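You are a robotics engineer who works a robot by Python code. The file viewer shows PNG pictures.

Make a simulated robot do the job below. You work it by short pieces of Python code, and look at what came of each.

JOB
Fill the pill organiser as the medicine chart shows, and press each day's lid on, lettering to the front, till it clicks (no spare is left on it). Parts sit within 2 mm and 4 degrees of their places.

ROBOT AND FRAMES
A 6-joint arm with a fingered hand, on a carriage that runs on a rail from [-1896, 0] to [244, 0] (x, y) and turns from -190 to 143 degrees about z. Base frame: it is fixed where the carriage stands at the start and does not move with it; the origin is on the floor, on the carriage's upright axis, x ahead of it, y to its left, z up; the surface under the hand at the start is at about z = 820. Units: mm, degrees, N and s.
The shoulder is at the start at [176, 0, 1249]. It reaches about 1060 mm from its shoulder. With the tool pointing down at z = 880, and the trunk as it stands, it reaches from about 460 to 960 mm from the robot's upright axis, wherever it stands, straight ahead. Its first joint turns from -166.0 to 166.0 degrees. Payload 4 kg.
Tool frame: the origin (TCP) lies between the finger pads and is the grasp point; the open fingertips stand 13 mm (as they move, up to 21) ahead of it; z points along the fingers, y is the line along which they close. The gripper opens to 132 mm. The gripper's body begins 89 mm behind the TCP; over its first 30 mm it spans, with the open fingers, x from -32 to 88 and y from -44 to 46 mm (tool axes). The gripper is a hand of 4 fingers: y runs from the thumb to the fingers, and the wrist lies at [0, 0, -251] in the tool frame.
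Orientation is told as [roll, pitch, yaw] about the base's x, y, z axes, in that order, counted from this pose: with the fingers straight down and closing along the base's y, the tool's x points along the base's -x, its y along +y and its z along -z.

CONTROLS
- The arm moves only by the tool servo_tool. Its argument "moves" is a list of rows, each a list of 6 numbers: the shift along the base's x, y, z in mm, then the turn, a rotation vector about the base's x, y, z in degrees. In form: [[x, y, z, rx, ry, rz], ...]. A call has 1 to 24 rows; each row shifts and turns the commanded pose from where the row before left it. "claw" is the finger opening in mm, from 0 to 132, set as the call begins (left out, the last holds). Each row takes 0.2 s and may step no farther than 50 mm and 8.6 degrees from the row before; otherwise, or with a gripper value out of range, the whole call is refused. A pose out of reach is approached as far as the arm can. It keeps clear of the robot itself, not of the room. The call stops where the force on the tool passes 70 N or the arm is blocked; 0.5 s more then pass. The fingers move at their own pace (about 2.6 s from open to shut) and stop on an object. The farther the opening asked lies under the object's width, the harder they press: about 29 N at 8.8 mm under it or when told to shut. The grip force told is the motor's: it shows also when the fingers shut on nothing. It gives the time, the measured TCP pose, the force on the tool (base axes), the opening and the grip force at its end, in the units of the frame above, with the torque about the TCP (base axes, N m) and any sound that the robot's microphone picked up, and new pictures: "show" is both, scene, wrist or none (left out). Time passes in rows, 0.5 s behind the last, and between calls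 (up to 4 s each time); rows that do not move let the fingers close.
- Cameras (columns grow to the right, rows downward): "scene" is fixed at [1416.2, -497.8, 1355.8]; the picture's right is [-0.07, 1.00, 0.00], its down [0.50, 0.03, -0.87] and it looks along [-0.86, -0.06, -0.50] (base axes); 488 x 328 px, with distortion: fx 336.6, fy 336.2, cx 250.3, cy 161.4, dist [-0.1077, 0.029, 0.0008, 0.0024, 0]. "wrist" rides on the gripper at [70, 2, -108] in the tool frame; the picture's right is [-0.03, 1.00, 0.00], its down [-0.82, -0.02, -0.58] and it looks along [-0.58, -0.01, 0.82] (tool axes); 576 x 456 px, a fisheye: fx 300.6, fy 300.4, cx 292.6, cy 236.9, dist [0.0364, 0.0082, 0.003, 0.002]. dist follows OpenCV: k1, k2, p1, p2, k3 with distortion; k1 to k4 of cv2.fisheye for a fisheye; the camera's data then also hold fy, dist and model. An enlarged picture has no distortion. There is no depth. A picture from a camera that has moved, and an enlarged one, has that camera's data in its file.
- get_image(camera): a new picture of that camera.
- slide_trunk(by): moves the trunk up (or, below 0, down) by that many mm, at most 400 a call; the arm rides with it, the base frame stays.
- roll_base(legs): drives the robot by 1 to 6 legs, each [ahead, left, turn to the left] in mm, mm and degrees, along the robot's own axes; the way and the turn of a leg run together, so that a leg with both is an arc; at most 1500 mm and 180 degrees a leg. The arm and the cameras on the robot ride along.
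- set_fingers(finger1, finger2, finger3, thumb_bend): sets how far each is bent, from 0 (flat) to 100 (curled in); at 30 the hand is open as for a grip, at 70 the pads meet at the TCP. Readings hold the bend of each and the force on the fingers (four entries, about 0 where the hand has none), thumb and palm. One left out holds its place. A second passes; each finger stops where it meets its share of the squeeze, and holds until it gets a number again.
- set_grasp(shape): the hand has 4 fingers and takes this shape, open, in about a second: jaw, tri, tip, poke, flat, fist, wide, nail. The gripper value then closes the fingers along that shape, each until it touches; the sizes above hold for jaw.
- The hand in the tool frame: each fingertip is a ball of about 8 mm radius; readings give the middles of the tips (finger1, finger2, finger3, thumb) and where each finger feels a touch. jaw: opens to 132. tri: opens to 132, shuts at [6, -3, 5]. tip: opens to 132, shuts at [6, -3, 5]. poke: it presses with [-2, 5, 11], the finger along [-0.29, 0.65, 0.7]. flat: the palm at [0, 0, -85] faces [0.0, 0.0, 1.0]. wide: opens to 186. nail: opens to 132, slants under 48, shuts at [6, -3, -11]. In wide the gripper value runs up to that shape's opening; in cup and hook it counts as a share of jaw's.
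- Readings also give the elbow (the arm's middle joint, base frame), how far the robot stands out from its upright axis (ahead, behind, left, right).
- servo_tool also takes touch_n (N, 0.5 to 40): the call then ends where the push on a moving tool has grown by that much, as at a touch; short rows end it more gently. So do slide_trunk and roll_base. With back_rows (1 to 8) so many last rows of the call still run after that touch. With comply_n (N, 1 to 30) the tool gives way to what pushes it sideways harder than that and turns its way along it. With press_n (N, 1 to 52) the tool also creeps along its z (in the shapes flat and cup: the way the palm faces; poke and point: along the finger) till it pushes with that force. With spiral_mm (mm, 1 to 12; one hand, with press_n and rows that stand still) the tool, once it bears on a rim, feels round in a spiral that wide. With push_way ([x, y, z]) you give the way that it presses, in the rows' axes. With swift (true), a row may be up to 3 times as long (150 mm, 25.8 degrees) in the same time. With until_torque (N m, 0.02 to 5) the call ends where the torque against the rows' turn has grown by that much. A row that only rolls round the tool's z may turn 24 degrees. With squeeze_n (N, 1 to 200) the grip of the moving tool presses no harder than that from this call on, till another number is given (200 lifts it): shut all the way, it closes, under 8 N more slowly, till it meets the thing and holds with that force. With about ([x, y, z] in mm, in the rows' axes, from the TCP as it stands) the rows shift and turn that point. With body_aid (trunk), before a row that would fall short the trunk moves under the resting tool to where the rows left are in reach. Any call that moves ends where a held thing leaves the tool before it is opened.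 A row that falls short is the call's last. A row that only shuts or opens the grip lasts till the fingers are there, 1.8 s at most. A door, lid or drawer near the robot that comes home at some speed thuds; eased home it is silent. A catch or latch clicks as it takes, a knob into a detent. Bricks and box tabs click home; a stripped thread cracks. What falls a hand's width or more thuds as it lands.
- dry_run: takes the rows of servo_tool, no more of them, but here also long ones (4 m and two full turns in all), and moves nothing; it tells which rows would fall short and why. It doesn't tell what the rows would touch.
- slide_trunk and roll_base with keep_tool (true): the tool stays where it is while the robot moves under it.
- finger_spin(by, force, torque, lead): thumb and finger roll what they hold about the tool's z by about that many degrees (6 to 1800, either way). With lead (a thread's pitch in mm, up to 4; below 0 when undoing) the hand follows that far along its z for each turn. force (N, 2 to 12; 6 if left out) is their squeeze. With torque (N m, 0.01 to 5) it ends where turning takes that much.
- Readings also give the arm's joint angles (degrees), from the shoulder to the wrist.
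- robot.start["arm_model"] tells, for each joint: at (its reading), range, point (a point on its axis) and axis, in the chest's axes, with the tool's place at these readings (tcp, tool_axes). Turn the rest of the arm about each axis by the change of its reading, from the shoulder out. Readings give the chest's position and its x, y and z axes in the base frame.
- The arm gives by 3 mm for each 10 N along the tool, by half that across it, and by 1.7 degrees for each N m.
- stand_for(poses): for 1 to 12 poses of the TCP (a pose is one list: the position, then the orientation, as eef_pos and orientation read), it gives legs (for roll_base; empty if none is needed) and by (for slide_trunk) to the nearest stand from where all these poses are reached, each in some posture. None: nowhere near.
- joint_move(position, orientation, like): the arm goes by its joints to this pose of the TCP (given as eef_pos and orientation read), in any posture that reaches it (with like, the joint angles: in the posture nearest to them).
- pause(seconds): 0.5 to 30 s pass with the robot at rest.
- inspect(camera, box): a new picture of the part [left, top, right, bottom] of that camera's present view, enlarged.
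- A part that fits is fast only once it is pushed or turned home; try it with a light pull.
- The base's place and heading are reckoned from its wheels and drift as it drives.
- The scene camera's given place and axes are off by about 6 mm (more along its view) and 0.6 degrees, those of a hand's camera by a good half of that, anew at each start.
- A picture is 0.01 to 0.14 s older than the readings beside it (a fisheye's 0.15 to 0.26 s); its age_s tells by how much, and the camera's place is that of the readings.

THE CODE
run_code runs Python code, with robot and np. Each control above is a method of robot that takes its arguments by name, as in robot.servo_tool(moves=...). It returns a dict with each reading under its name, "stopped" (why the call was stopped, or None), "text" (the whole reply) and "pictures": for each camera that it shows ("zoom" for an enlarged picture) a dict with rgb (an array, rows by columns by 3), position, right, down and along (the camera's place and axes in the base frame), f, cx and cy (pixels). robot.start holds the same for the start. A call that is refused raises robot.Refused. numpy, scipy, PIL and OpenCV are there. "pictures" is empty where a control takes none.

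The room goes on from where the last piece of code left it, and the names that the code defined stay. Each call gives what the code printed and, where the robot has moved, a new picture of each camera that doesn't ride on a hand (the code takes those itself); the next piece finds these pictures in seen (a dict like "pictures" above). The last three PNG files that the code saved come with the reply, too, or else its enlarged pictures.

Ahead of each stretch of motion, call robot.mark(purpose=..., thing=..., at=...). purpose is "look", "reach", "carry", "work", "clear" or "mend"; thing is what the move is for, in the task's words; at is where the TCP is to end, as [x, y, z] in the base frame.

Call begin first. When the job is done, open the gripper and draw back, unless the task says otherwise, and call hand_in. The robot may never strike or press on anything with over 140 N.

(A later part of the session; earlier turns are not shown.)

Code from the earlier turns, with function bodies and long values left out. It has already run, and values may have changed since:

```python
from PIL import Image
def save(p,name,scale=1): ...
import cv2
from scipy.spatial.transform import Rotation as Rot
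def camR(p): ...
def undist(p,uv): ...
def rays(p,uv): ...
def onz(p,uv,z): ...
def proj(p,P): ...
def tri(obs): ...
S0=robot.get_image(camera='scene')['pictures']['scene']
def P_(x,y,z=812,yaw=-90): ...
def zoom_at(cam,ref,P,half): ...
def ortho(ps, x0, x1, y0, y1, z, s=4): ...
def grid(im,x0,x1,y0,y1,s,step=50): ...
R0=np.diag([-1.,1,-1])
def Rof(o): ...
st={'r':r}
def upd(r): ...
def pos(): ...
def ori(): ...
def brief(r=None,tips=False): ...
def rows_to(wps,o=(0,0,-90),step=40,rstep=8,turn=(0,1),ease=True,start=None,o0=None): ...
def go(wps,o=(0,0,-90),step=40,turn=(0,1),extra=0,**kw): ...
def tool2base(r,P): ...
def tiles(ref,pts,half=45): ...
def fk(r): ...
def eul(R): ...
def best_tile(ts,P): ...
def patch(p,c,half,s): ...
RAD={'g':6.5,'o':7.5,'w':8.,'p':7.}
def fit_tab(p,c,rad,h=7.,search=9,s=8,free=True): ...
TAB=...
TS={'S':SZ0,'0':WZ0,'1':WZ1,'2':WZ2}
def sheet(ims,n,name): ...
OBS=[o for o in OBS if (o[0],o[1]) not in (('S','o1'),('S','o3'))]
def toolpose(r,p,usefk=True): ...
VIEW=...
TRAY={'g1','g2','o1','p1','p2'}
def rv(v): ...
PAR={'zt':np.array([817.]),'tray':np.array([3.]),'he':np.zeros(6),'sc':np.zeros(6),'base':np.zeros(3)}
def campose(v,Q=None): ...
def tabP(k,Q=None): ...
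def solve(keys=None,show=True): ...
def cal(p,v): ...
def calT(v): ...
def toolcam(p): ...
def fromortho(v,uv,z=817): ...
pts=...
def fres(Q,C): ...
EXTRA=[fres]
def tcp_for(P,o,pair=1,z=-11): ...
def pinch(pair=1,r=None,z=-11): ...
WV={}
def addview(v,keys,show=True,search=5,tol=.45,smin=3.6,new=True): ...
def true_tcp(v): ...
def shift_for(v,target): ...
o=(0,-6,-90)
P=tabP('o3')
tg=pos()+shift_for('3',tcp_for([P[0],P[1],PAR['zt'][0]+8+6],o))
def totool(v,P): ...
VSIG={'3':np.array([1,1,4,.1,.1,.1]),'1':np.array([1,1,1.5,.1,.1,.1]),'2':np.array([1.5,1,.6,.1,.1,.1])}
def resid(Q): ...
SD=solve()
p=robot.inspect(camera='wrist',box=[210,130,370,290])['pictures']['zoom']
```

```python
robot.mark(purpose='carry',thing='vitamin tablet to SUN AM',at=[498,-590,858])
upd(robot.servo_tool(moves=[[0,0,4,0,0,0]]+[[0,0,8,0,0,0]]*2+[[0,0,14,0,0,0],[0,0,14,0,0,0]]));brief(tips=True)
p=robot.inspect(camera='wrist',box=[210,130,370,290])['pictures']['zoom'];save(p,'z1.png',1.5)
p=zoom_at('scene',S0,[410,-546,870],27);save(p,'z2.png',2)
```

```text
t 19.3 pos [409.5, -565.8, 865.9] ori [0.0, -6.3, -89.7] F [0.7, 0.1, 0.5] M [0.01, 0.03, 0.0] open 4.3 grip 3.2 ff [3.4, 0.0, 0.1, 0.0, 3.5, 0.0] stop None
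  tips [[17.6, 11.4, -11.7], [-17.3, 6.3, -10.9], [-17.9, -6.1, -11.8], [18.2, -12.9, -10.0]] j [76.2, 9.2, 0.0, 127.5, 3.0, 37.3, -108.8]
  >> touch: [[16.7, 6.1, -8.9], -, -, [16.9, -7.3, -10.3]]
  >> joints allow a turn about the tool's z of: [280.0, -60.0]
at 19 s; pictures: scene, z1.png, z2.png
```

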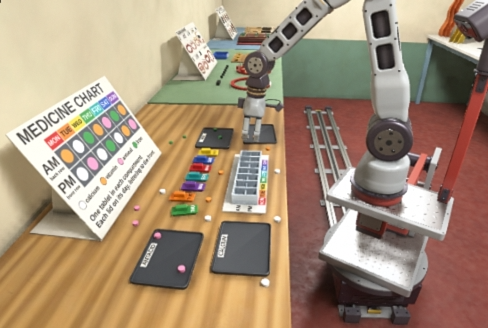

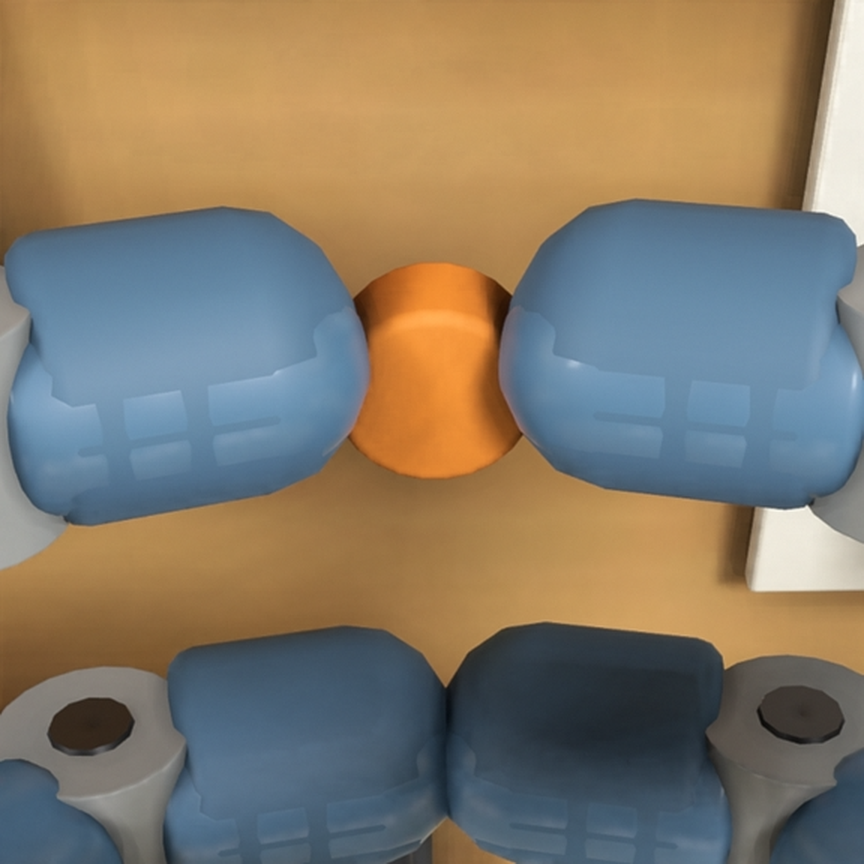

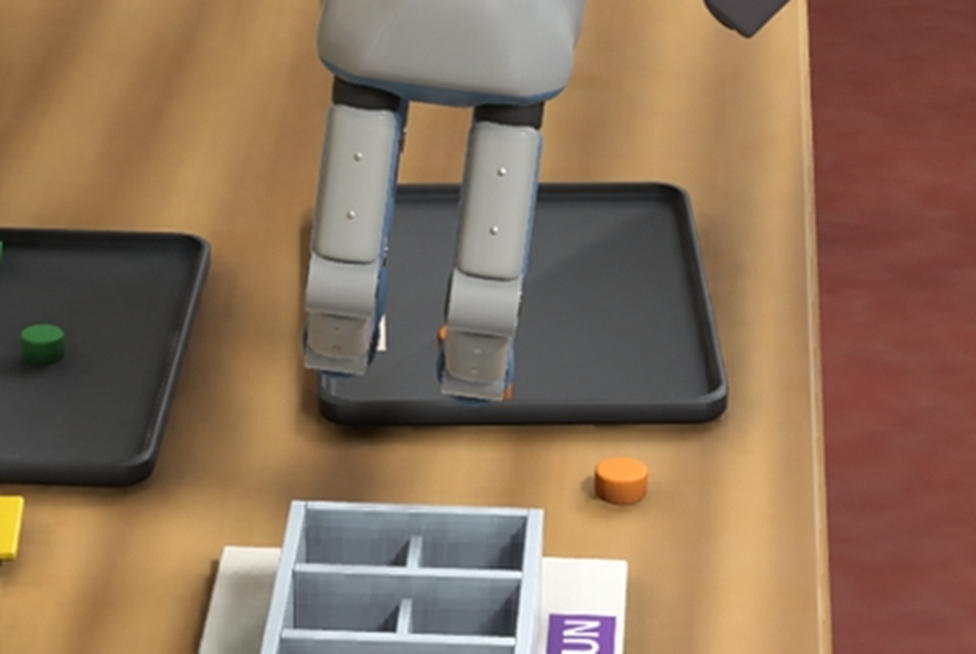

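```python
CORN={k:tri([fromortho(v,uv) for v,uv in d.items()])[0] for k,d in pts.items()}
for k in CORN: print(k,CORN[k])
oc=np.mean([CORN[k] for k in ('rimBL','rimBR','rimFR','rimFL')],axis=0)
ex=(CORN['rimBL']+CORN['rimFL']-CORN['rimBR']-CORN['rimFR']);oyaw=np.degrees(np.arctan2(ex[1],ex[0]));print(oc,oyaw,np.linalg.norm(ex)/2)
DAYS=['MON','TUE','WED','THU','FRI','SAT','SUN']
def cell(day,row=None):
    i=DAYS.index(day);return oc+rv([0,0,oyaw])@np.array([(3-i)*34.,{'AM':-15.2,'PM':15.2,None:0}[row],0])
o=(0,-6,-90);C=cell('SUN','AM');print(C)
tg=tcp_for(C+[0,0.8,10],o)
robot.mark(purpose='carry',thing='vitamin tablet to SUN AM',at=tg.tolist())
go([tg+[-25,8,10],tg+[-6,2,6],tg],o=o,step=30,extra=2);brief(tips=True);print(pinch())
W=addview('5',[]);save(W,'w.png',2)
p=robot.inspect(camera='wrist',box=[190,90,390,290])['pictures']['zoom'];pc=cal(p,'5');TS['5'].append(p)
im=np.ascontiguousarray(p['rgb']).astype(np.uint8)
for d in ('SUN','SAT'):
    q=proj(pc,cell(d)+np.array([[15,29,0],[-15,29,0],[-15,-29,0],[15,-29,0]]));cv2.polylines(im,[np.round(q).astype(np.int32)],True,(255,0,0),1)
Image.fromarray(im).resize((1152,1152)).save('z1.png')
```

```text
rimBL [ 718.54 -590.74  855.31]
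rimBR [ 476.76 -590.    855.5 ]
rimFR [ 476.6  -524.71  855.27]
rimFL [ 718.67 -524.9   855.47]
plBL [ 747.84 -612.74  824.91]
plBR [ 447.5  -611.72  825.43]
plFR [ 447.49 -502.39  824.77]
plFL [ 747.82 -503.35  825.02]
sunFL [ 664.04 -675.35  826.96]
sunFR [ 630.53 -675.11  827.65]
sunBR [ 630.35 -740.81  827.38]
sunBL [ 663.94 -740.89  827.1 ]
[ 597.64 -557.59  855.39] -0.11108082240208957 241.9245479011521
[ 495.61 -572.59  855.39]
t 20.8 pos [495.5, -590.0, 857.8] ori [0.2, -5.9, -90.0] F [-0.2, 0.7, 0.5] M [-0.05, 0.02, 0.02] open 4.3 grip 3.3 ff [3.4, 0.0, 0.0, 0.0, 3.5, 0.0] stop None
  tips [[17.6, 11.4, -11.7], [-17.3, 6.3, -10.9], [-17.9, -6.1, -11.8], [18.2, -12.9, -10.0]] j [63.3, 11.4, 0.0, 126.2, 0.8, 36.6, -94.1]
  >> mean force: [-0.11, -0.1, -0.02]
  >> touch: [[15.9, 5.9, -8.6], -, -, [17.1, -6.9, -9.4]]
  >> joints allow a turn about the tool's z of: [260.0, -80.0]
[ 495.46 -570.96  866.89]
at 21 s; pictures: scene, w.png, z1.png
```

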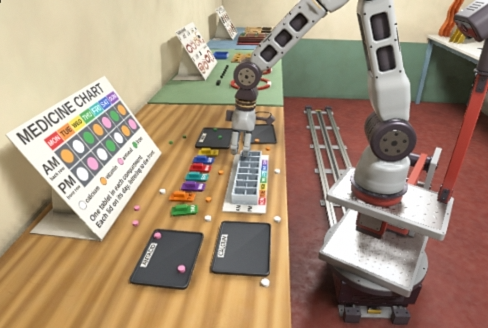

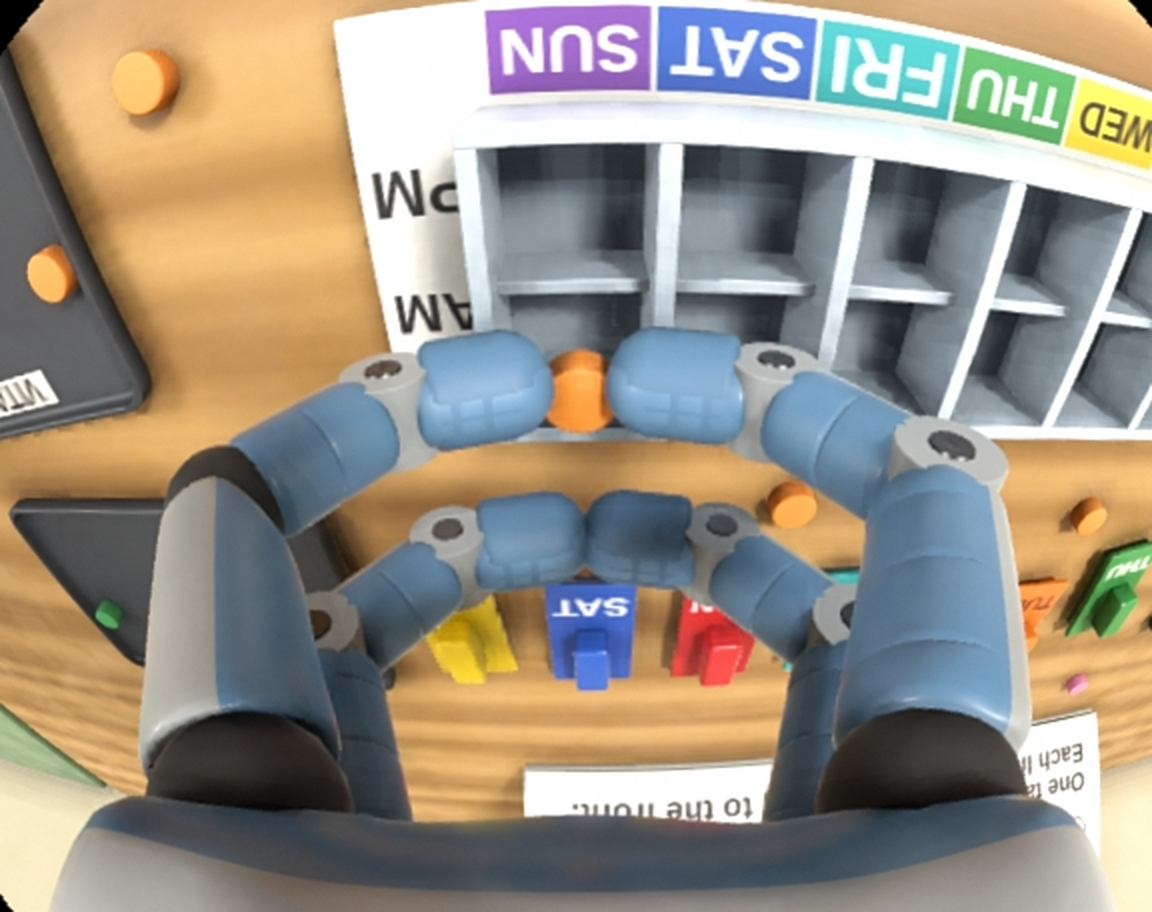

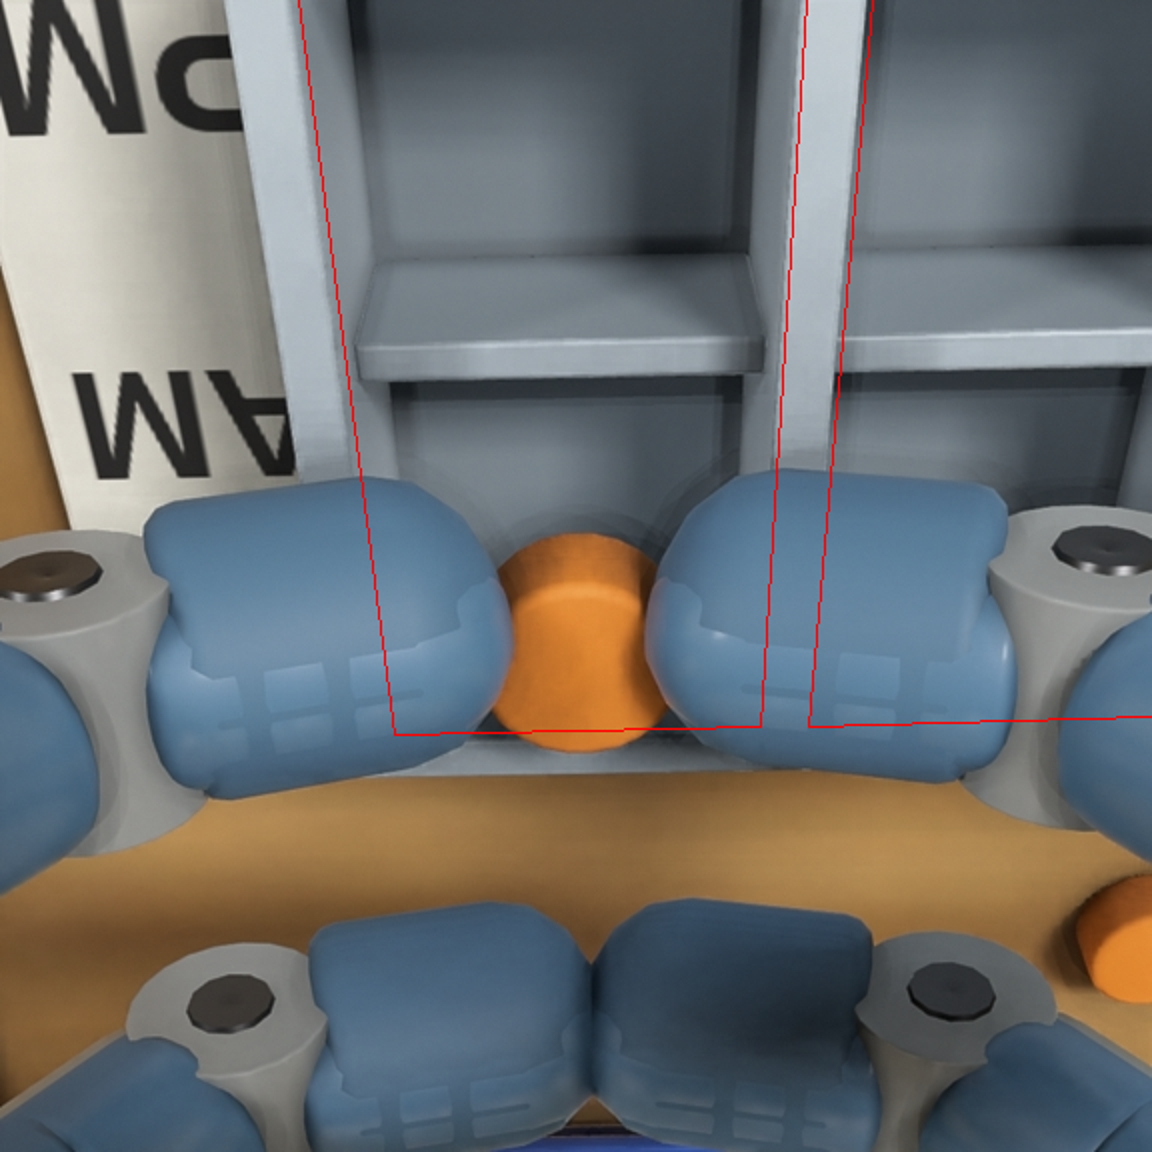

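```python
robot.mark(purpose='clear',thing='vitamin tablet',at=pos().tolist())
upd(robot.servo_tool(moves=[[0]*6]*2,claw=25));brief(tips=True)
p=robot.inspect(camera='wrist',box=[190,90,390,290])['pictures']['zoom'];save(p,'z1.png',1.5)
```

```text
t 22.4 pos [495.3, -590.0, 857.9] ori [0.3, -5.9, -90.0] F [0.2, -1.0, -1.0] M [0.02, 0.03, -0.01] open 24.2 grip 0.0 ff [0.0, 0.0, 0.0, 0.0, 0.0, 0.1] stop None
  tips [[18.3, 20.6, -11.0], [-18.8, 19.8, -10.8], [-18.4, -19.6, -10.9], [18.3, -20.6, -10.7]] j [63.4, 11.3, 0.0, 126.2, 0.9, 36.5, -94.2]
  >> mean force: [0.13, 0.08, -0.06]
  >> joints allow a turn about the tool's z of: [260.0, -80.0]
at 22 s; pictures: scene, z1.png
```

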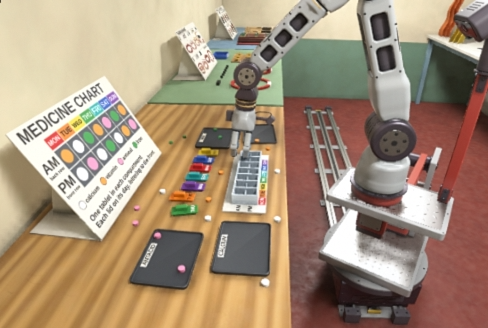

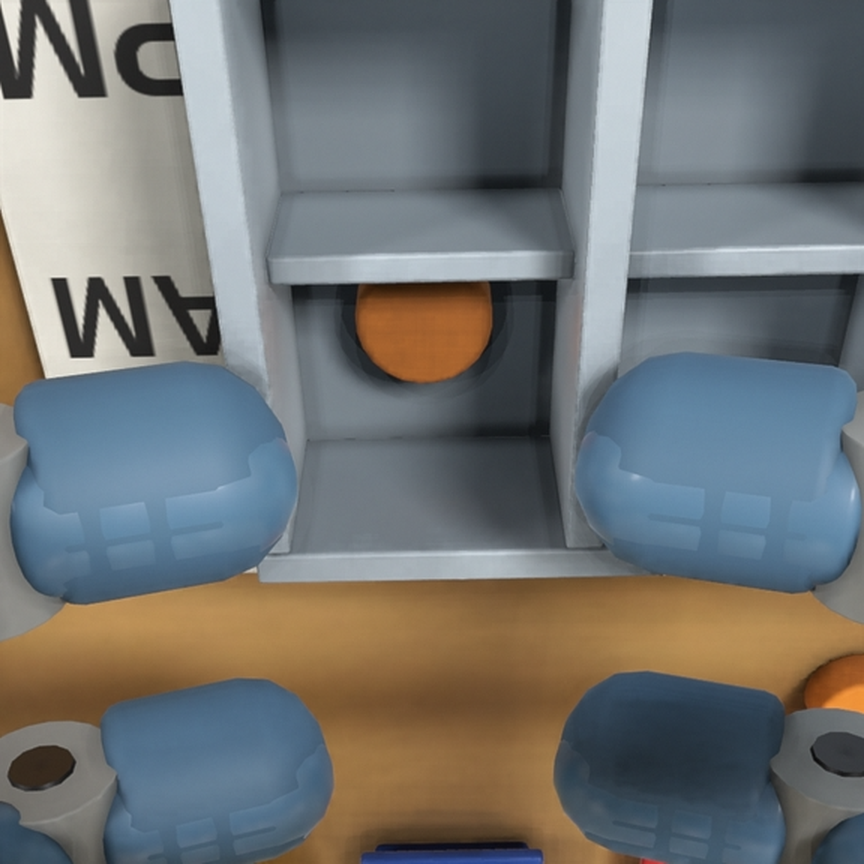

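```python
W=addview('6',['o2','o1','o4','o5','g1','g2','p3'],show=False)
OBS[:]=[x for x in OBS if x[0]!='6' or x[1] in('o2','o4','o5')]
SD=solve()
for k in ('zt','he','base','v6'): print(k,PAR[k],SD[k])
Image.fromarray(grid(ortho(calT('S'),180,1020,-900,-440,PAR['zt'][0]+7.5,2),180,1020,-900,-440,2)).save('o2.png')
Image.fromarray(grid(ortho(calT('0'),180,1020,-900,-440,PAR['zt'][0]+7.5,2),180,1020,-900,-440,2)).save('o1.png')
```

```text
rms 0.2768836485815238
zt [820.79] [1.76]
he [-1.52 -0.49  0.03 -0.36 -0.03 -0.24] [1.12 0.5  1.75 0.07 0.06 0.21]
base [0.56 0.28 0.08] [1.53 1.23 0.1 ]
v6 [ 0.35 -0.   -0.51 -0.    0.01  0.04] [0.53 0.44 0.6  0.1  0.09 0.07]
at 22 s; pictures: o2.png, o1.png
```

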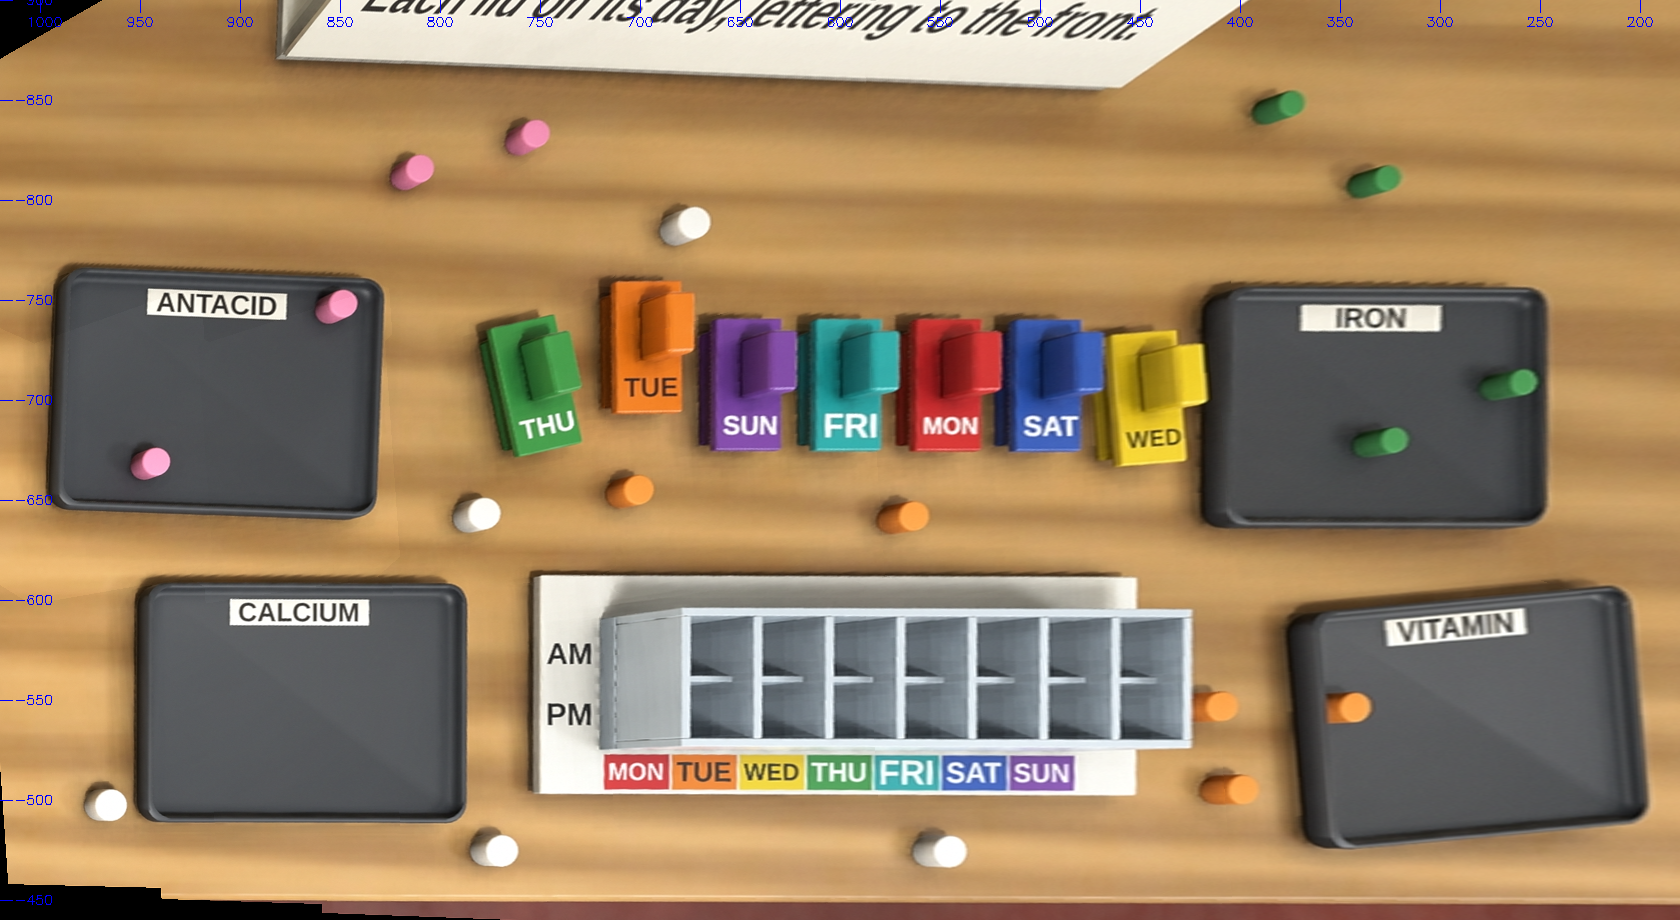

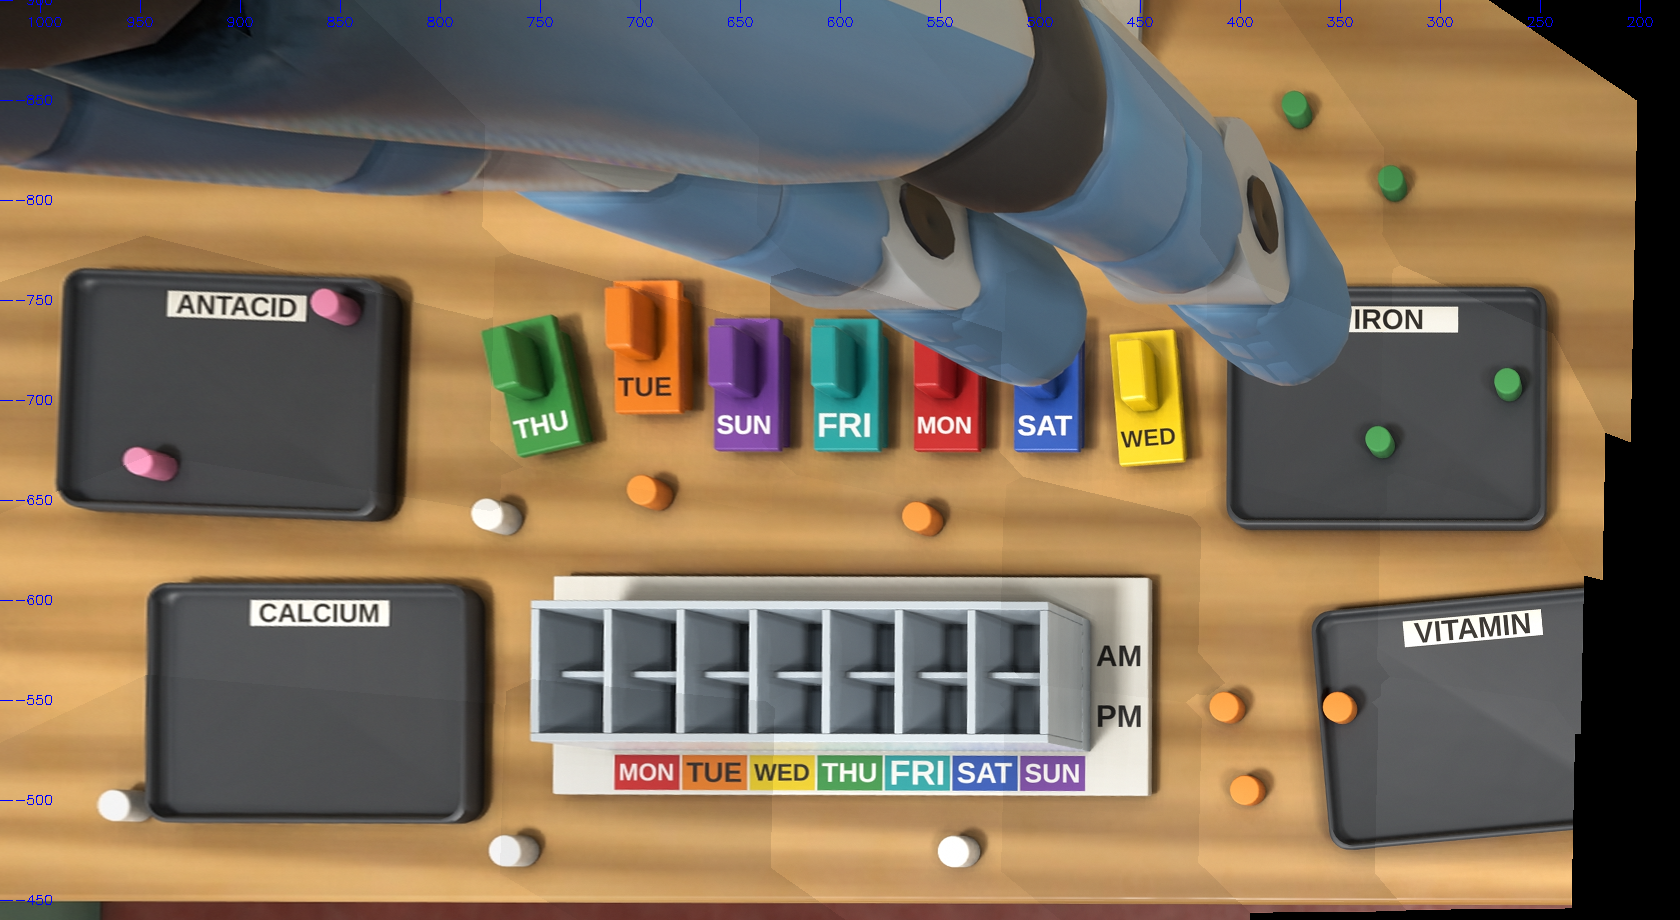

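```python
LID={'WED':[446,-701.5,4.],'SAT':[497,-708,0.],'MON':[547,-708,0.],'FRI':[597,-708,0.],'SUN':[647,-708,0.],'TUE':[697,-727,0.],'THU':[753,-707,12.3]}
TRAYS=[(327,-696,0),(279.7,-541,4.3),(867,-548,0),(909,-703.5,-2)]
done={'o3'}
def boxes(skip=(),lids=None):
    B=[(597.7,-557.5,0,150,55,4.7),(597.7,-557.6,0,121,33,35)]
    for x,y,a in TRAYS:
        B.append((x,y,a,80,60,4.));Q=rv([0,0,a])[:2,:2]
        for d,h in (((78,0),(2,60)),((-78,0),(2,60)),((0,58),(80,2)),((0,-58),(80,2))):
            c=np.array([x,y])+Q@d;B.append((c[0],c[1],a,h[0],h[1],9))
    for k,(x,y,a) in (LID if lids is None else lids).items():
        if k in skip: continue
        c=np.array([x,y])+rv([0,0,a])[:2,:2]@[0,-7.3];B+=[(x,y,a,16.7,33,7.),(c[0],c[1],a,6,15,19.5)]
    for k in TAB:
        if k not in done and k not in skip: B.append((*PAR[k],0,RAD[k[0]]*.92,RAD[k[0]]*.92,tabP(k)[2]-PAR['zt'][0]))
    for j in range(30): B.append((663,-867-j*5-20,-1.9,215,20,10*(j+1)))
    return np.array(B)
def bdist(P,B):
    d=P[:,None,:2]-B[None,:,:2];c,s=np.cos(np.radians(B[:,2])),np.sin(np.radians(B[:,2]))
    q=np.stack([np.abs(d[...,0]*c+d[...,1]*s)-B[:,3],np.abs(-d[...,0]*s+d[...,1]*c)-B[:,4],P[:,None,2]-PAR['zt'][0]-B[None,:,5]],-1)
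    return np.linalg.norm(np.maximum(q,0),axis=-1)+np.minimum(q.max(-1),0)
def handballs(w):
    b=w/2+8;S=[]
    ch=[(b,-11,7.8),(b+21,-17,8),(b+39,-48.5,10),(38,-95,11)]
    for x in (18,-18):
        for sg in (1,-1):
            for i in range(3):
                for t in np.linspace(0,1,5):
                    y,z,r_=np.array(ch[i])*(1-t)+np.array(ch[i+1])*t
                    for dx in (-3,3): S.append((x+dx,sg*y,z,r_))
    for x in (-25,0,25,60,80):
        for y in (-36,0,36): S.append((x,y,-97,10))
    for z in (-130,-170,-210,-251): S.append((0,0,z,52))
    return np.array(S)
def clear_tab(k,o,pair,w):
    P=tabP(k)+[0,0,1.];T=tcp_for(P,o,pair);H=handballs(w);B=boxes(skip=(k,))
    if k in TRAY: B=B[B[:,5]!=4.]
    return (bdist(T+H[:,:3]@Rof(o).T,B)-H[:,3:]).min()
PLAN={}
for k in 'o2 g2 g3 g4 g1 w1 o4 o5 w5 p3 p4 p2 w3 w2 p1 w4'.split():
    best=[]
    for pair in (1,-1):
        for tilt in (5,10,15,20,25):
            for yaw in range(-160,-25,5):
                o=(0,-pair*tilt,yaw);c=clear_tab(k,o,pair,2*RAD[k[0]]+10)
                best.append((abs(yaw+90)*.1+(tilt-5)*.35+(pair<0)*3+max(0,3.5-c)*5,pair,o,round(c,1)))
    best.sort();PLAN[k]=best[0][1:3];print(k,PAR[k],best[0][1:],'| near:',[b for b in best if b[1]==1][0][1:])
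```

```text
o2 [ 398.2  -505.36] (1, (0, -10, -35), np.float64(4.1)) | near: (1, (0, -10, -35), np.float64(4.1))
g2 [ 330.05 -679.05] (1, (0, -5, -90), np.float64(12.0)) | near: (1, (0, -5, -90), np.float64(12.0))
g3 [ 325.12 -811.69] (1, (0, -5, -100), np.float64(4.7)) | near: (1, (0, -5, -100), np.float64(4.7))
g4 [ 373.34 -848.95] (1, (0, -5, -90), np.float64(6.8)) | near: (1, (0, -5, -90), np.float64(6.8))
g1 [ 266.11 -707.79] (1, (0, -5, -160), np.float64(-1.7)) | near: (1, (0, -5, -160), np.float64(-1.7))
w1 [ 543.98 -474.53] (-1, (0, 5, -90), np.float64(17.4)) | near: (1, (0, -15, -90), np.float64(4.0))
o4 [ 562.41 -642.39] (1, (0, -20, -90), np.float64(4.6)) | near: (1, (0, -20, -90), np.float64(4.6))
o5 [ 700.17 -655.64] (1, (0, -20, -90), np.float64(5.5)) | near: (1, (0, -20, -90), np.float64(5.5))
w5 [ 672.44 -789.32] (1, (0, -5, -90), np.float64(18.4)) | near: (1, (0, -5, -90), np.float64(18.4))
p3 [ 751.74 -833.89] (-1, (0, 5, -90), np.float64(7.4)) | near: (1, (0, -25, -90), np.float64(-1.1))
p4 [ 809.68 -816.28] (1, (0, -5, -90), np.float64(7.4)) | near: (1, (0, -5, -90), np.float64(7.4))
p2 [ 945.14 -668.38] (1, (0, -5, -75), np.float64(1.1)) | near: (1, (0, -5, -75), np.float64(1.1))
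w3 [ 777.5  -643.65] (1, (0, -20, -90), np.float64(4.3)) | near: (1, (0, -20, -90), np.float64(4.3))
w2 [ 768.5  -474.92] (-1, (0, 5, -85), np.float64(4.1)) | near: (1, (0, -20, -75), np.float64(4.0))
p1 [ 852.3  -746.84] (1, (0, -5, -105), np.float64(-4.5)) | near: (1, (0, -5, -105), np.float64(-4.5))
w4 [ 964.24 -497.71] (-1, (0, 5, -160), np.float64(3.8)) | near: (1, (0, -25, -160), np.float64(4.0))
at 22 s; pictures: none, as the robot has not moved
```

```python
print([(y,t,round(clear_tab('o2',(0,-t,y),1,24),1)) for y in (-130,-120,-60,-50,-45,-40) for t in (5,10,15)])
NAME={'o':'vitamin','g':'iron','w':'calcium','p':'antacid'}
RAD.update(o=7.4,g=6.5,w=7.9,p=6.95)
SAFE=880.
def path_rows(wps,o,pair,step=40,turn=(0,.8)):
    # wps are places of the pinch; the pinch runs on a rounded path while the hand turns about it
    p0=pinch(pair);pts=np.array([p0]+[np.array(w,float) for w in wps])
    for _ in range(2):
        q=[pts[0]]
        for i in range(1,len(pts)-1):
            a,b=pts[i-1]-pts[i],pts[i+1]-pts[i];la,lb=np.linalg.norm(a),np.linalg.norm(b)
            q+=[pts[i]+a/la*min(.25*la,8),pts[i]+b/lb*min(.25*lb,8)]
        pts=np.array(q+[pts[-1]])
    seg=np.diff(pts,axis=0);wl=np.linalg.norm(seg*[1,1,2.0],axis=1);L=np.r_[0,np.cumsum(wl)]
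    Ra=Rot.from_euler('xyz',ori(),degrees=True);dr=(Rot.from_euler('xyz',o,degrees=True)*Ra.inv()).as_rotvec(degrees=True)
    for n in range(2,60):
        w=np.ones(n)
        if n>=3: w[0]=.55;w[-1]=.45
        if n>=5: w[-2]=.75;w[-1]=.35
        f=np.r_[0,np.cumsum(w)/w.sum()];g=np.clip((f-turn[0])/(turn[1]-turn[0]),0,1)
        Q=np.array([np.interp(f*L[-1],L,pts[:,i]) for i in range(3)]).T
        Rs=[rv(gi*dr)@Ra.as_matrix()@R0 for gi in g]
        T=np.array([q-R@[18.*pair,0,-11] for q,R in zip(Q,Rs)])
        if np.diff(f).max()*L[-1]<=step and np.linalg.norm(np.diff(T,axis=0),axis=1).max()<=48 and np.diff(g).max()*np.linalg.norm(dr)<=8: break
    return np.c_[np.diff(T,axis=0),np.diff(g)[:,None]*dr].round(3).tolist(),T,Rs
def path_clear(T,Rs,w,skip=()):
    H=handballs(w);B=boxes(skip=skip);B=B[B[:,5]!=4.];out=[]
    for i in range(len(T)-1):
        out.append(min((bdist((T[i]*(1-t)+T[i+1]*t)+H[:,:3]@(Rs[i]*(1-t)+Rs[i+1]*t).T,B)-H[:,3:]).min() for t in (.33,.66,1)))
    return np.round(out,1)
def run_rows(rows,**kw):
    for i in range(0,len(rows),24):
        upd(robot.servo_tool(moves=rows[i:i+24],**kw))
        if st['r']['stopped'] or 'out of reach' in st['r']['text']: brief(tips=True);raise RuntimeError('stopped')
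nv=[10]
def reach_tab(k):
    pair,o=PLAN[k];P=tabP(k);w=2*RAD[k[0]]+9.5;G=P+[0,0,1+5.]
    p0=pinch(pair);d=G-p0;d[2]=0;dn=d/np.linalg.norm(d)
    wps=[np.r_[(p0+dn*12)[:2],SAFE],np.r_[(G-dn*14)[:2],SAFE-4],np.r_[G[:2],G[2]+16],G]
    rows,T,Rs=path_rows(wps,o,pair,step=48,turn=(0.03,.72));c=path_clear(T,Rs,w,(k,));print(k,len(rows),'clear',c)
    assert c.min()>1
    robot.mark(purpose='reach',thing=NAME[k[0]]+' tablet',at=tcp_for(P+[0,0,1],o,pair).tolist())
    run_rows(rows+[[0]*6],claw=w);brief()
    nv[0]+=1;v=str(nv[0]);VSIG[v]=np.array([1,1,1.5,.15,.15,.15])
    addview(v,[],show=False);Wc=cal(WV[v],v)
    p=zoom_at('wrist',Wc,P,70);TS[v].append(p);pc=cal(p,v)
    X,rr,hh,sc,vis=fit_tab(pc,P,RAD[k[0]],search=5,free=False)
    cam=pc['position'];X2=cam+(X-cam)*RAD[k[0]]/rr
    Xm=.5*(X+X2);t,Rt=VIEW[v];e=Xm-(t+Rt@[18.*pair,0,-11])
    print(' seen',X-P,'r',round(rr,2),'by size',X2-P,'sc',round(sc,2),'pinch->tablet top',e)
    st['vis']=[cv2.resize(np.asarray(p['rgb']).astype(np.uint8),(440,440),interpolation=cv2.INTER_AREA)]
    LOG.append((k,v,X,X2))
    assert sc>3.2 and np.linalg.norm(e[:2])<5 and abs(rr-RAD[k[0]])<.5
    return e
LOG=[]
def snap(pair=1,half=95,dv=0):
    c=(290,203) if pair==1 else (293,262)
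    p=robot.inspect(camera='wrist',box=[c[0]-half,c[1]-half+dv,c[0]+half,c[1]+half+dv])['pictures']['zoom']
    st['vis'].append(cv2.resize(np.asarray(p['rgb']).astype(np.uint8),(440,440),interpolation=cv2.INTER_AREA))
def pf(pair):
    f=st['r']['finger forces'];return (f[0],f[4]) if pair==1 else (f[1],f[2])
def grab_tab(k,e):
    pair,o=PLAN[k];dz=min(0,e[2]+1+2.0)
    upd(robot.servo_tool(moves=[[float(e[0]),float(e[1]),float(dz),0,0,0]]+[[0]*6]*3,press_n=3,push_way=[0,0,-1]));brief();print('  pinch over table',pinch(pair)[2]-(tabP(k)[2]-7))
    assert pinch(pair)[2]-(tabP(k)[2]-7)<10.5
    upd(robot.servo_tool(moves=[[0]*6]*2,claw=0,squeeze_n=5,press_n=3,push_way=[0,0,-1]));brief(tips=True);snap(pair)
    done.add(k)
def carry_tab(k,day,row,o=None):
    pair,o0=PLAN[k];o=o or o0;G=cell(day,row)+[0,0,10.]
    p0=pinch(pair);d=G-p0;d[2]=0;dn=d/np.linalg.norm(d)
    wps=[p0+[0,0,22],np.r_[(p0+dn*12)[:2],SAFE-3],np.r_[(G-dn*12)[:2],SAFE-3],G]
    robot.mark(purpose='carry',thing=f'{NAME[k[0]]} tablet to {day} {row}',at=tcp_for(G,o,pair).tolist())
    rows,T,Rs=path_rows(wps,o,pair,step=44,turn=(.3,.9));c=path_clear(T,Rs,10,(k,));print(' carry',len(rows),c)
    assert c.min()>0
    a=np.array(rows[0]);rows=[(a*.35).tolist(),(a*.65).tolist()]+rows[1:]
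    run_rows(rows+[[0]*6]);brief();snap(pair);print('  off',pinch(pair)-G,pf(pair))
    assert min(pf(pair))>1.2 and np.linalg.norm((pinch(pair)-G)[:2])<3
def drop_tab(k,w=24.5):
    pair,o=PLAN[k]
    robot.mark(purpose='clear',thing=NAME[k[0]]+' tablet',at=pos().tolist())
    upd(robot.servo_tool(moves=[[0]*6],claw=w));brief();snap(pair,dv=-25);sheet(st['vis'],4,f't_{k}.png')
PLAN['o2']=(1,(0,-10,-40))
e=reach_tab('o2');sheet(st['vis'],1,'t.png')
```

```text
[(-130, 5, np.float64(-5.4)), (-130, 10, np.float64(-2.0)), (-130, 15, np.float64(0.9)), (-120, 5, np.float64(-4.4)), (-120, 10, np.float64(-1.4)), (-120, 15, np.float64(0.3)), (-60, 5, np.float64(-2.7)), (-60, 10, np.float64(-3.1)), (-60, 15, np.float64(-3.5)), (-50, 5, np.float64(-0.8)), (-50, 10, np.float64(-1.2)), (-50, 15, np.float64(-1.6)), (-45, 5, np.float64(0.8)), (-45, 10, np.float64(0.4)), (-45, 15, np.float64(-0.1)), (-40, 5, np.float64(1.1)), (-40, 10, np.float64(2.3)), (-40, 15, np.float64(1.9))]
o2 11 clear [ 4.9 10.6 15.1 14.8 18.9 21.9 22.8 23.9 14.7  7.9  5.2]
t 24.7 pos [417.2, -520.8, 846.7] ori [-0.5, -9.1, -40.2] F [-0.6, -0.8, 0.5] M [-0.02, -0.04, -0.02] open 25.2 grip 0.0 ff [0.0, 0.1, 0.0, 0.1, 0.0, 0.0] stop None
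  tips [[18.3, 20.6, -11.0], [-18.8, 19.8, -10.8], [-18.4, -19.6, -10.9], [18.1, -19.5, -11.4]] j [81.3, 7.5, 0.0, 134.3, 14.7, 35.6, -172.9]
  >> out of reach, approached as far as the arm can: row 9 (row 9: joint 6 at its end (1 is at the shoulder); short by 12.0 mm and 1.0 degrees)
  >> joints allow a turn about the tool's z of: [340.0, 0.0]
Traceback (most recent call last):
  File "code28", line 84, in <module>
    e=reach_tab('o2');sheet(st['vis'],1,'t.png')
  File "code28", line 44, in reach_tab
    run_rows(rows+[[0]*6],claw=w);brief()
    ~~~~~~~~^^^^^^^^^^^^^^^^^^^^^
  File "code28", line 35, in run_rows
    if st['r']['stopped'] or 'out of reach' in st['r']['text']: brief(tips=True);raise RuntimeError('stopped')
                                                                                 ^^^^^^^^^^^^^^^^^^^^^^^^^^^^^
RuntimeError: stopped
at 25 s; pictures: scene
```

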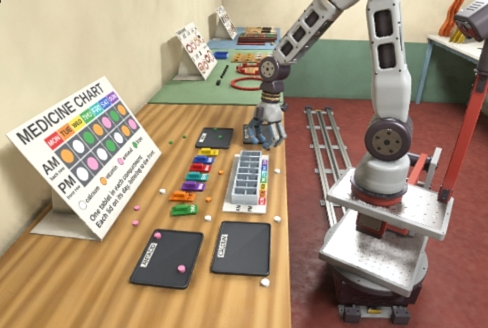

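```python
for y in (-47,-45,-43,-41):
    for t in (5,7,9):
        o=(0,-t,y);rows,T,Rs=path_rows([tabP('o2')+[0,0,1]],o,1)
        print(y,t,round(clear_tab('o2',o,1,23),1),robot.dry_run(moves=rows)['text'].replace('\n',' | ')[:150])
print(robot.dry_run(moves=rows).keys())
```

```text
-47 5 0.5 every row is in reach | fingertips at the last pose, as now bent (base frame): [[414.0, -491.0, 829.0], [437.0, -518.0, 832.0], [408.0, -545.0, 832.0]
-47 7 0.3 every row is in reach | fingertips at the last pose, as now bent (base frame): [[414.0, -491.0, 829.0], [437.0, -518.0, 834.0], [408.0, -545.0, 834.0]
-47 9 0.1 every row is in reach | fingertips at the last pose, as now bent (base frame): [[414.0, -491.0, 829.0], [437.0, -518.0, 835.0], [408.0, -545.0, 835.0]
-45 5 1.2 every row is in reach | fingertips at the last pose, as now bent (base frame): [[413.0, -490.0, 829.0], [438.0, -517.0, 832.0], [409.0, -545.0, 832.0]
-45 7 1.0 every row is in reach | fingertips at the last pose, as now bent (base frame): [[413.0, -490.0, 829.0], [438.0, -517.0, 834.0], [409.0, -545.0, 834.0]
-45 9 0.8 every row is in reach | fingertips at the last pose, as now bent (base frame): [[413.0, -490.0, 829.0], [438.0, -516.0, 835.0], [409.0, -545.0, 835.0]
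-43 5 1.4 every row is in reach | fingertips at the last pose, as now bent (base frame): [[413.0, -490.0, 829.0], [438.0, -515.0, 832.0], [411.0, -544.0, 832.0]
-43 7 1.7 every row is in reach | fingertips at the last pose, as now bent (base frame): [[413.0, -490.0, 829.0], [438.0, -515.0, 834.0], [411.0, -544.0, 834.0]
-43 9 1.5 every row is in reach | fingertips at the last pose, as now bent (base frame): [[413.0, -490.0, 829.0], [438.0, -515.0, 835.0], [410.0, -544.0, 835.0]
-41 5 1.3 every row is in reach | fingertips at the last pose, as now bent (base frame): [[412.0, -490.0, 829.0], [438.0, -514.0, 832.0], [412.0, -544.0, 832.0]
-41 7 2.5 every row is in reach | fingertips at the last pose, as now bent (base frame): [[412.0, -490.0, 829.0], [438.0, -514.0, 834.0], [412.0, -544.0, 834.0]
-41 9 2.3 every row is in reach | fingertips at the last pose, as now bent (base frame): [[412.0, -490.0, 829.0], [438.0, -514.0, 835.0], [412.0, -544.0, 835.0]
dict_keys(['stopped', 'text', 'every row is in reach', 'fingertips at the last pose, as now bent (base frame)', 'pictures'])
at 25 s; pictures: scene
```

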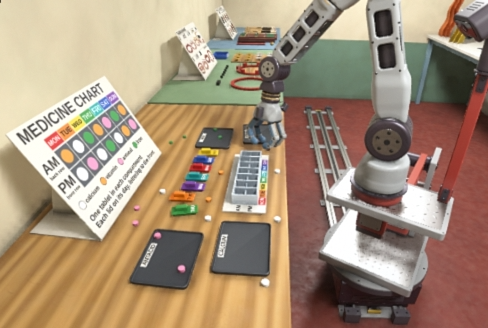

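```python
def run_rows(rows,**kw):
    if len(rows)<=24:
        d=robot.dry_run(moves=rows)
        if not d['text'].startswith('every row'): print(d['text']);raise RuntimeError('dry run')
    for i in range(0,len(rows),24):
        upd(robot.servo_tool(moves=rows[i:i+24],**kw))
        if st['r']['stopped'] or 'out of reach' in st['r']['text']: brief(tips=True);raise RuntimeError('stopped')
def brief(r=None,tips=False):
    r=r or st['r']
    print('t',r['time_s'],'pos',r['eef_pos'],'ori',r['orientation'],'F',r['wrist_force'],'open',r['opening'],'ff',r['finger forces'][:5],'stop',r['stopped'])
    if tips: print('  tips',r['fingertips'],'j',r['joint angles'])
    known=('time_s','eef_pos','orientation','wrist_force','moment','opening','grip_force','shape','bend','finger forces','fingertips','joint angles','elbow','trunk travel','robot x','stands out','chest','joints allow')
    for l in r['text'].split('\n'):
        if not l.startswith(known): print('  >>',l)
def reach_tab(k,direct=False):
    pair,o=PLAN[k];P=tabP(k);w=2*RAD[k[0]]+9.5;G=P+[0,0,1+5.]
    p0=pinch(pair);d=G-p0;d[2]=0;dn=d/np.linalg.norm(d)
    wps=[np.r_[(p0+dn*12)[:2],SAFE],np.r_[(G-dn*14)[:2],SAFE-4],np.r_[G[:2],G[2]+16],G]
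    if direct: wps=wps[2:]
    rows,T,Rs=path_rows(wps,o,pair,step=48,turn=(0.03,.72));c=path_clear(T,Rs,w,(k,));print(k,len(rows),'clear',c)
    assert c.min()>1
    robot.mark(purpose='reach',thing=NAME[k[0]]+' tablet',at=tcp_for(P+[0,0,1],o,pair).tolist())
    run_rows(rows+[[0]*6],**({} if abs(st['r']['opening']-w)<2.5 else {'claw':w}));brief()
    return see_tab(k)
def see_tab(k):
    pair,o=PLAN[k];P=tabP(k)
    nv[0]+=1;v=str(nv[0]);VSIG[v]=np.array([1,1,1.5,.15,.15,.15])
    addview(v,[],show=False);Wc=cal(WV[v],v)
    p=zoom_at('wrist',Wc,P,70);TS[v].append(p);pc=cal(p,v)
    X,rr,hh,sc,vis=fit_tab(pc,P,RAD[k[0]],search=5,free=False)
    cam=pc['position'];X2=cam+(X-cam)*RAD[k[0]]/rr
    Xm=.5*(X+X2);t,Rt=VIEW[v];e=Xm-(t+Rt@[18.*pair,0,-11])
    print(' seen',X-P,'r',round(rr,2),'by size',X2-P,'sc',round(sc,2),'pinch->tablet top',e)
    st['vis']=[cv2.resize(np.asarray(p['rgb']).astype(np.uint8),(440,440),interpolation=cv2.INTER_AREA)]
    LOG.append((k,v,X,X2));st['fit']=vis
    assert sc>3.2 and np.linalg.norm(e[:2])<5 and abs(rr-RAD[k[0]])<.5
    return e
PLAN['o2']=(1,(0,-7,-43))
e=reach_tab('o2',direct=True);sheet(st['vis']+[cv2.resize(st['fit'],(440,440))],2,'t.png')
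```

```text
o2 2 clear [14.   4.5]
t 25.5 pos [413.3, -518.0, 825.5] ori [0.1, -7.3, -43.2] F [0.2, 0.6, 0.6] open 25.2 ff [0.0, 0.0, 0.1, 0.0, 0.0] stop None
 seen [-1.81  1.45  0.  ] r 6.89 by size [ 1.27 -1.68 -7.04] sc 5.04 pinch->tablet top [-1.2  -0.51 -9.42]
Traceback (most recent call last):
  File "code30", line 40, in <module>
    e=reach_tab('o2',direct=True);sheet(st['vis']+[cv2.resize(st['fit'],(440,440))],2,'t.png')
  File "code30", line 25, in reach_tab
    return see_tab(k)
  File "code30", line 37, in see_tab
    assert sc>3.2 and np.linalg.norm(e[:2])<5 and abs(rr-RAD[k[0]])<.5
           ^^^^^^^^^^^^^^^^^^^^^^^^^^^^^^^^^^^^^^^^^^^^^^^^^^^^^^^^^^^
AssertionError
at 26 s; pictures: scene, 201_zoom.png
```

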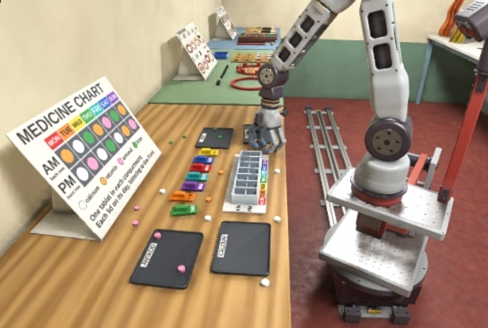

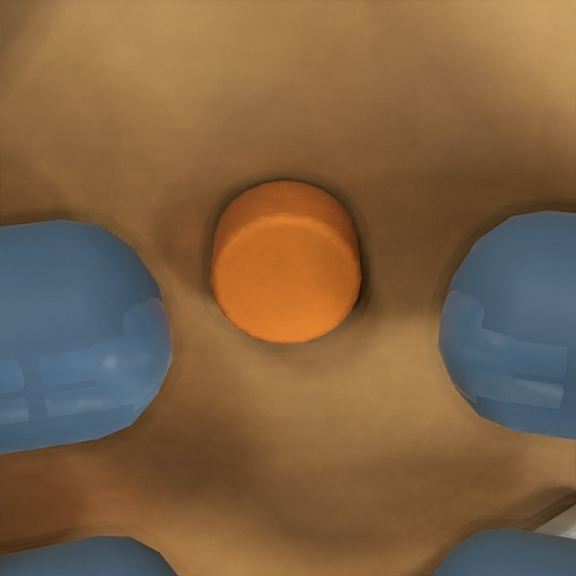

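```python
try: e=see_tab('o2')
except AssertionError: print('assert')
sheet(st['vis']+[cv2.resize(st['fit'],(440,440))],2,'t.png');print(WV[str(nv[0])]['age_s'],WV[str(nv[0])]['position'],WV[str(nv[0]-1)]['position'])
```

```text
seen [-1.8   1.46  0.  ] r 6.89 by size [ 1.27 -1.67 -7.02] sc 5.22 pinch->tablet top [-1.2  -0.5  -9.41]
assert
0.196 [ 353.6 -459.8  922.1] [ 353.6 -459.8  922.1]
at 26 s; pictures: t.png
```

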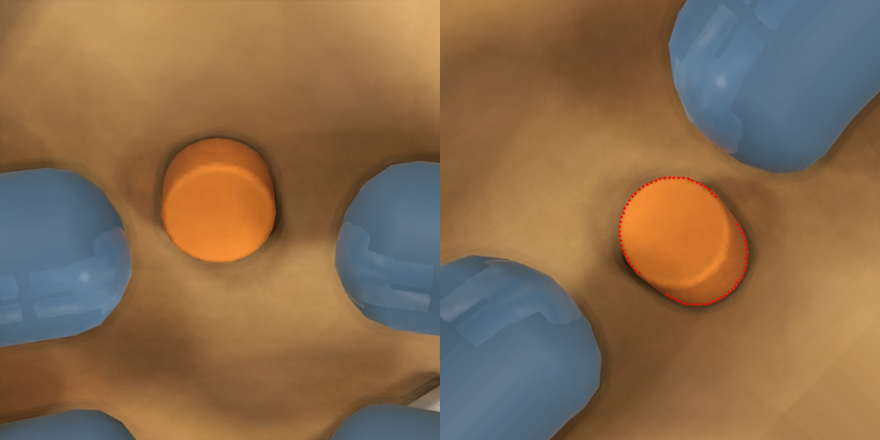

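```python
def grab_tab(k,e):
    pair,o=PLAN[k];dz=min(0,e[2]+1+1.5)
    upd(robot.servo_tool(moves=[[float(e[0]),float(e[1]),float(dz),0,0,0]]+[[0]*6]*3,press_n=3,push_way=[0,0,-1]));brief();print('  pinch over table',pinch(pair)[2]-(tabP(k)[2]-7))
    assert pinch(pair)[2]-(tabP(k)[2]-7)<10.
    v0=st['vis'];e=see_tab(k);st['vis']=v0[:1]
    ax=Rof(ori())[:,0].copy();ax[2]=0;ax/=np.linalg.norm(ax);lat=e@ax;print('  lateral',round(lat,2))
    c=ax*lat if abs(lat)>1.2 else np.zeros(3)
    if abs(lat)>1.2: upd(robot.servo_tool(moves=[[float(c[0]),float(c[1]),0,0,0,0]],press_n=3,push_way=[0,0,-1]));brief()
    upd(robot.servo_tool(moves=[[0]*6]*2,claw=0,squeeze_n=5,press_n=3,push_way=[0,0,-1]));brief(tips=True);snap(pair)
    done.add(k)
grab_tab('o2',np.array([0,-1,-6.]))
carry_tab('o2','SAT','PM',o=(0,-5,-85))
sheet(st['vis'],4,'t.png')
```

```text
t 26.6 pos [413.4, -518.6, 820.6] ori [0.1, -7.4, -43.2] F [0.8, 0.2, 0.8] open 25.2 ff [1.0, 0.0, 0.0, 0.0, 0.5] stop None
  >> mean force: [0.2, 0.01, 0.07]
  >> touch: [[22.8, 15.6, -2.7], -, -, [23.6, -14.6, -3.2]]
  pinch over table 8.401045660829254
 seen [-0.83  0.57  0.  ] r 7.14 by size [ 0.73 -0.98 -3.29] sc 5.16 pinch->tablet top [-0.98  0.49 -2.22]
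  lateral 1.05
t 28.0 pos [413.1, -518.6, 820.2] ori [0.1, -7.0, -43.2] F [-1.0, 0.1, 2.3] open 7.6 ff [2.1, 0.1, 0.1, 0.1, 2.4] stop None
  tips [[17.8, 12.6, -10.7], [-17.1, 6.9, -11.1], [-18.4, -7.6, -11.1], [18.3, -15.4, -10.6]] j [80.7, 11.1, 0.0, 135.0, 12.3, 31.8, -167.9]
  >> mean force: [0.0, -0.55, 3.54]
  >> touch: [[21.2, 6.8, -8.3], -, -, [22.4, -9.1, -7.6]]
 carry 11 [ 6.2 12.7 23.  23.2 22.  17.  13.8 13.1 11.8  5.2  1.5]
t 30.8 pos [530.2, -562.4, 854.9] ori [-0.2, -5.0, -84.9] F [-0.1, -0.6, 1.5] open 5.6 ff [5.6, 0.0, 0.1, 0.1, 5.2] stop None
  >> touch: [[18.3, 7.9, -8.6], -, -, [19.0, -9.2, -10.0]]
  off [-1.11 -1.33 -1.1 ] (5.6, 5.2)
at 31 s; pictures: scene, t.png
```

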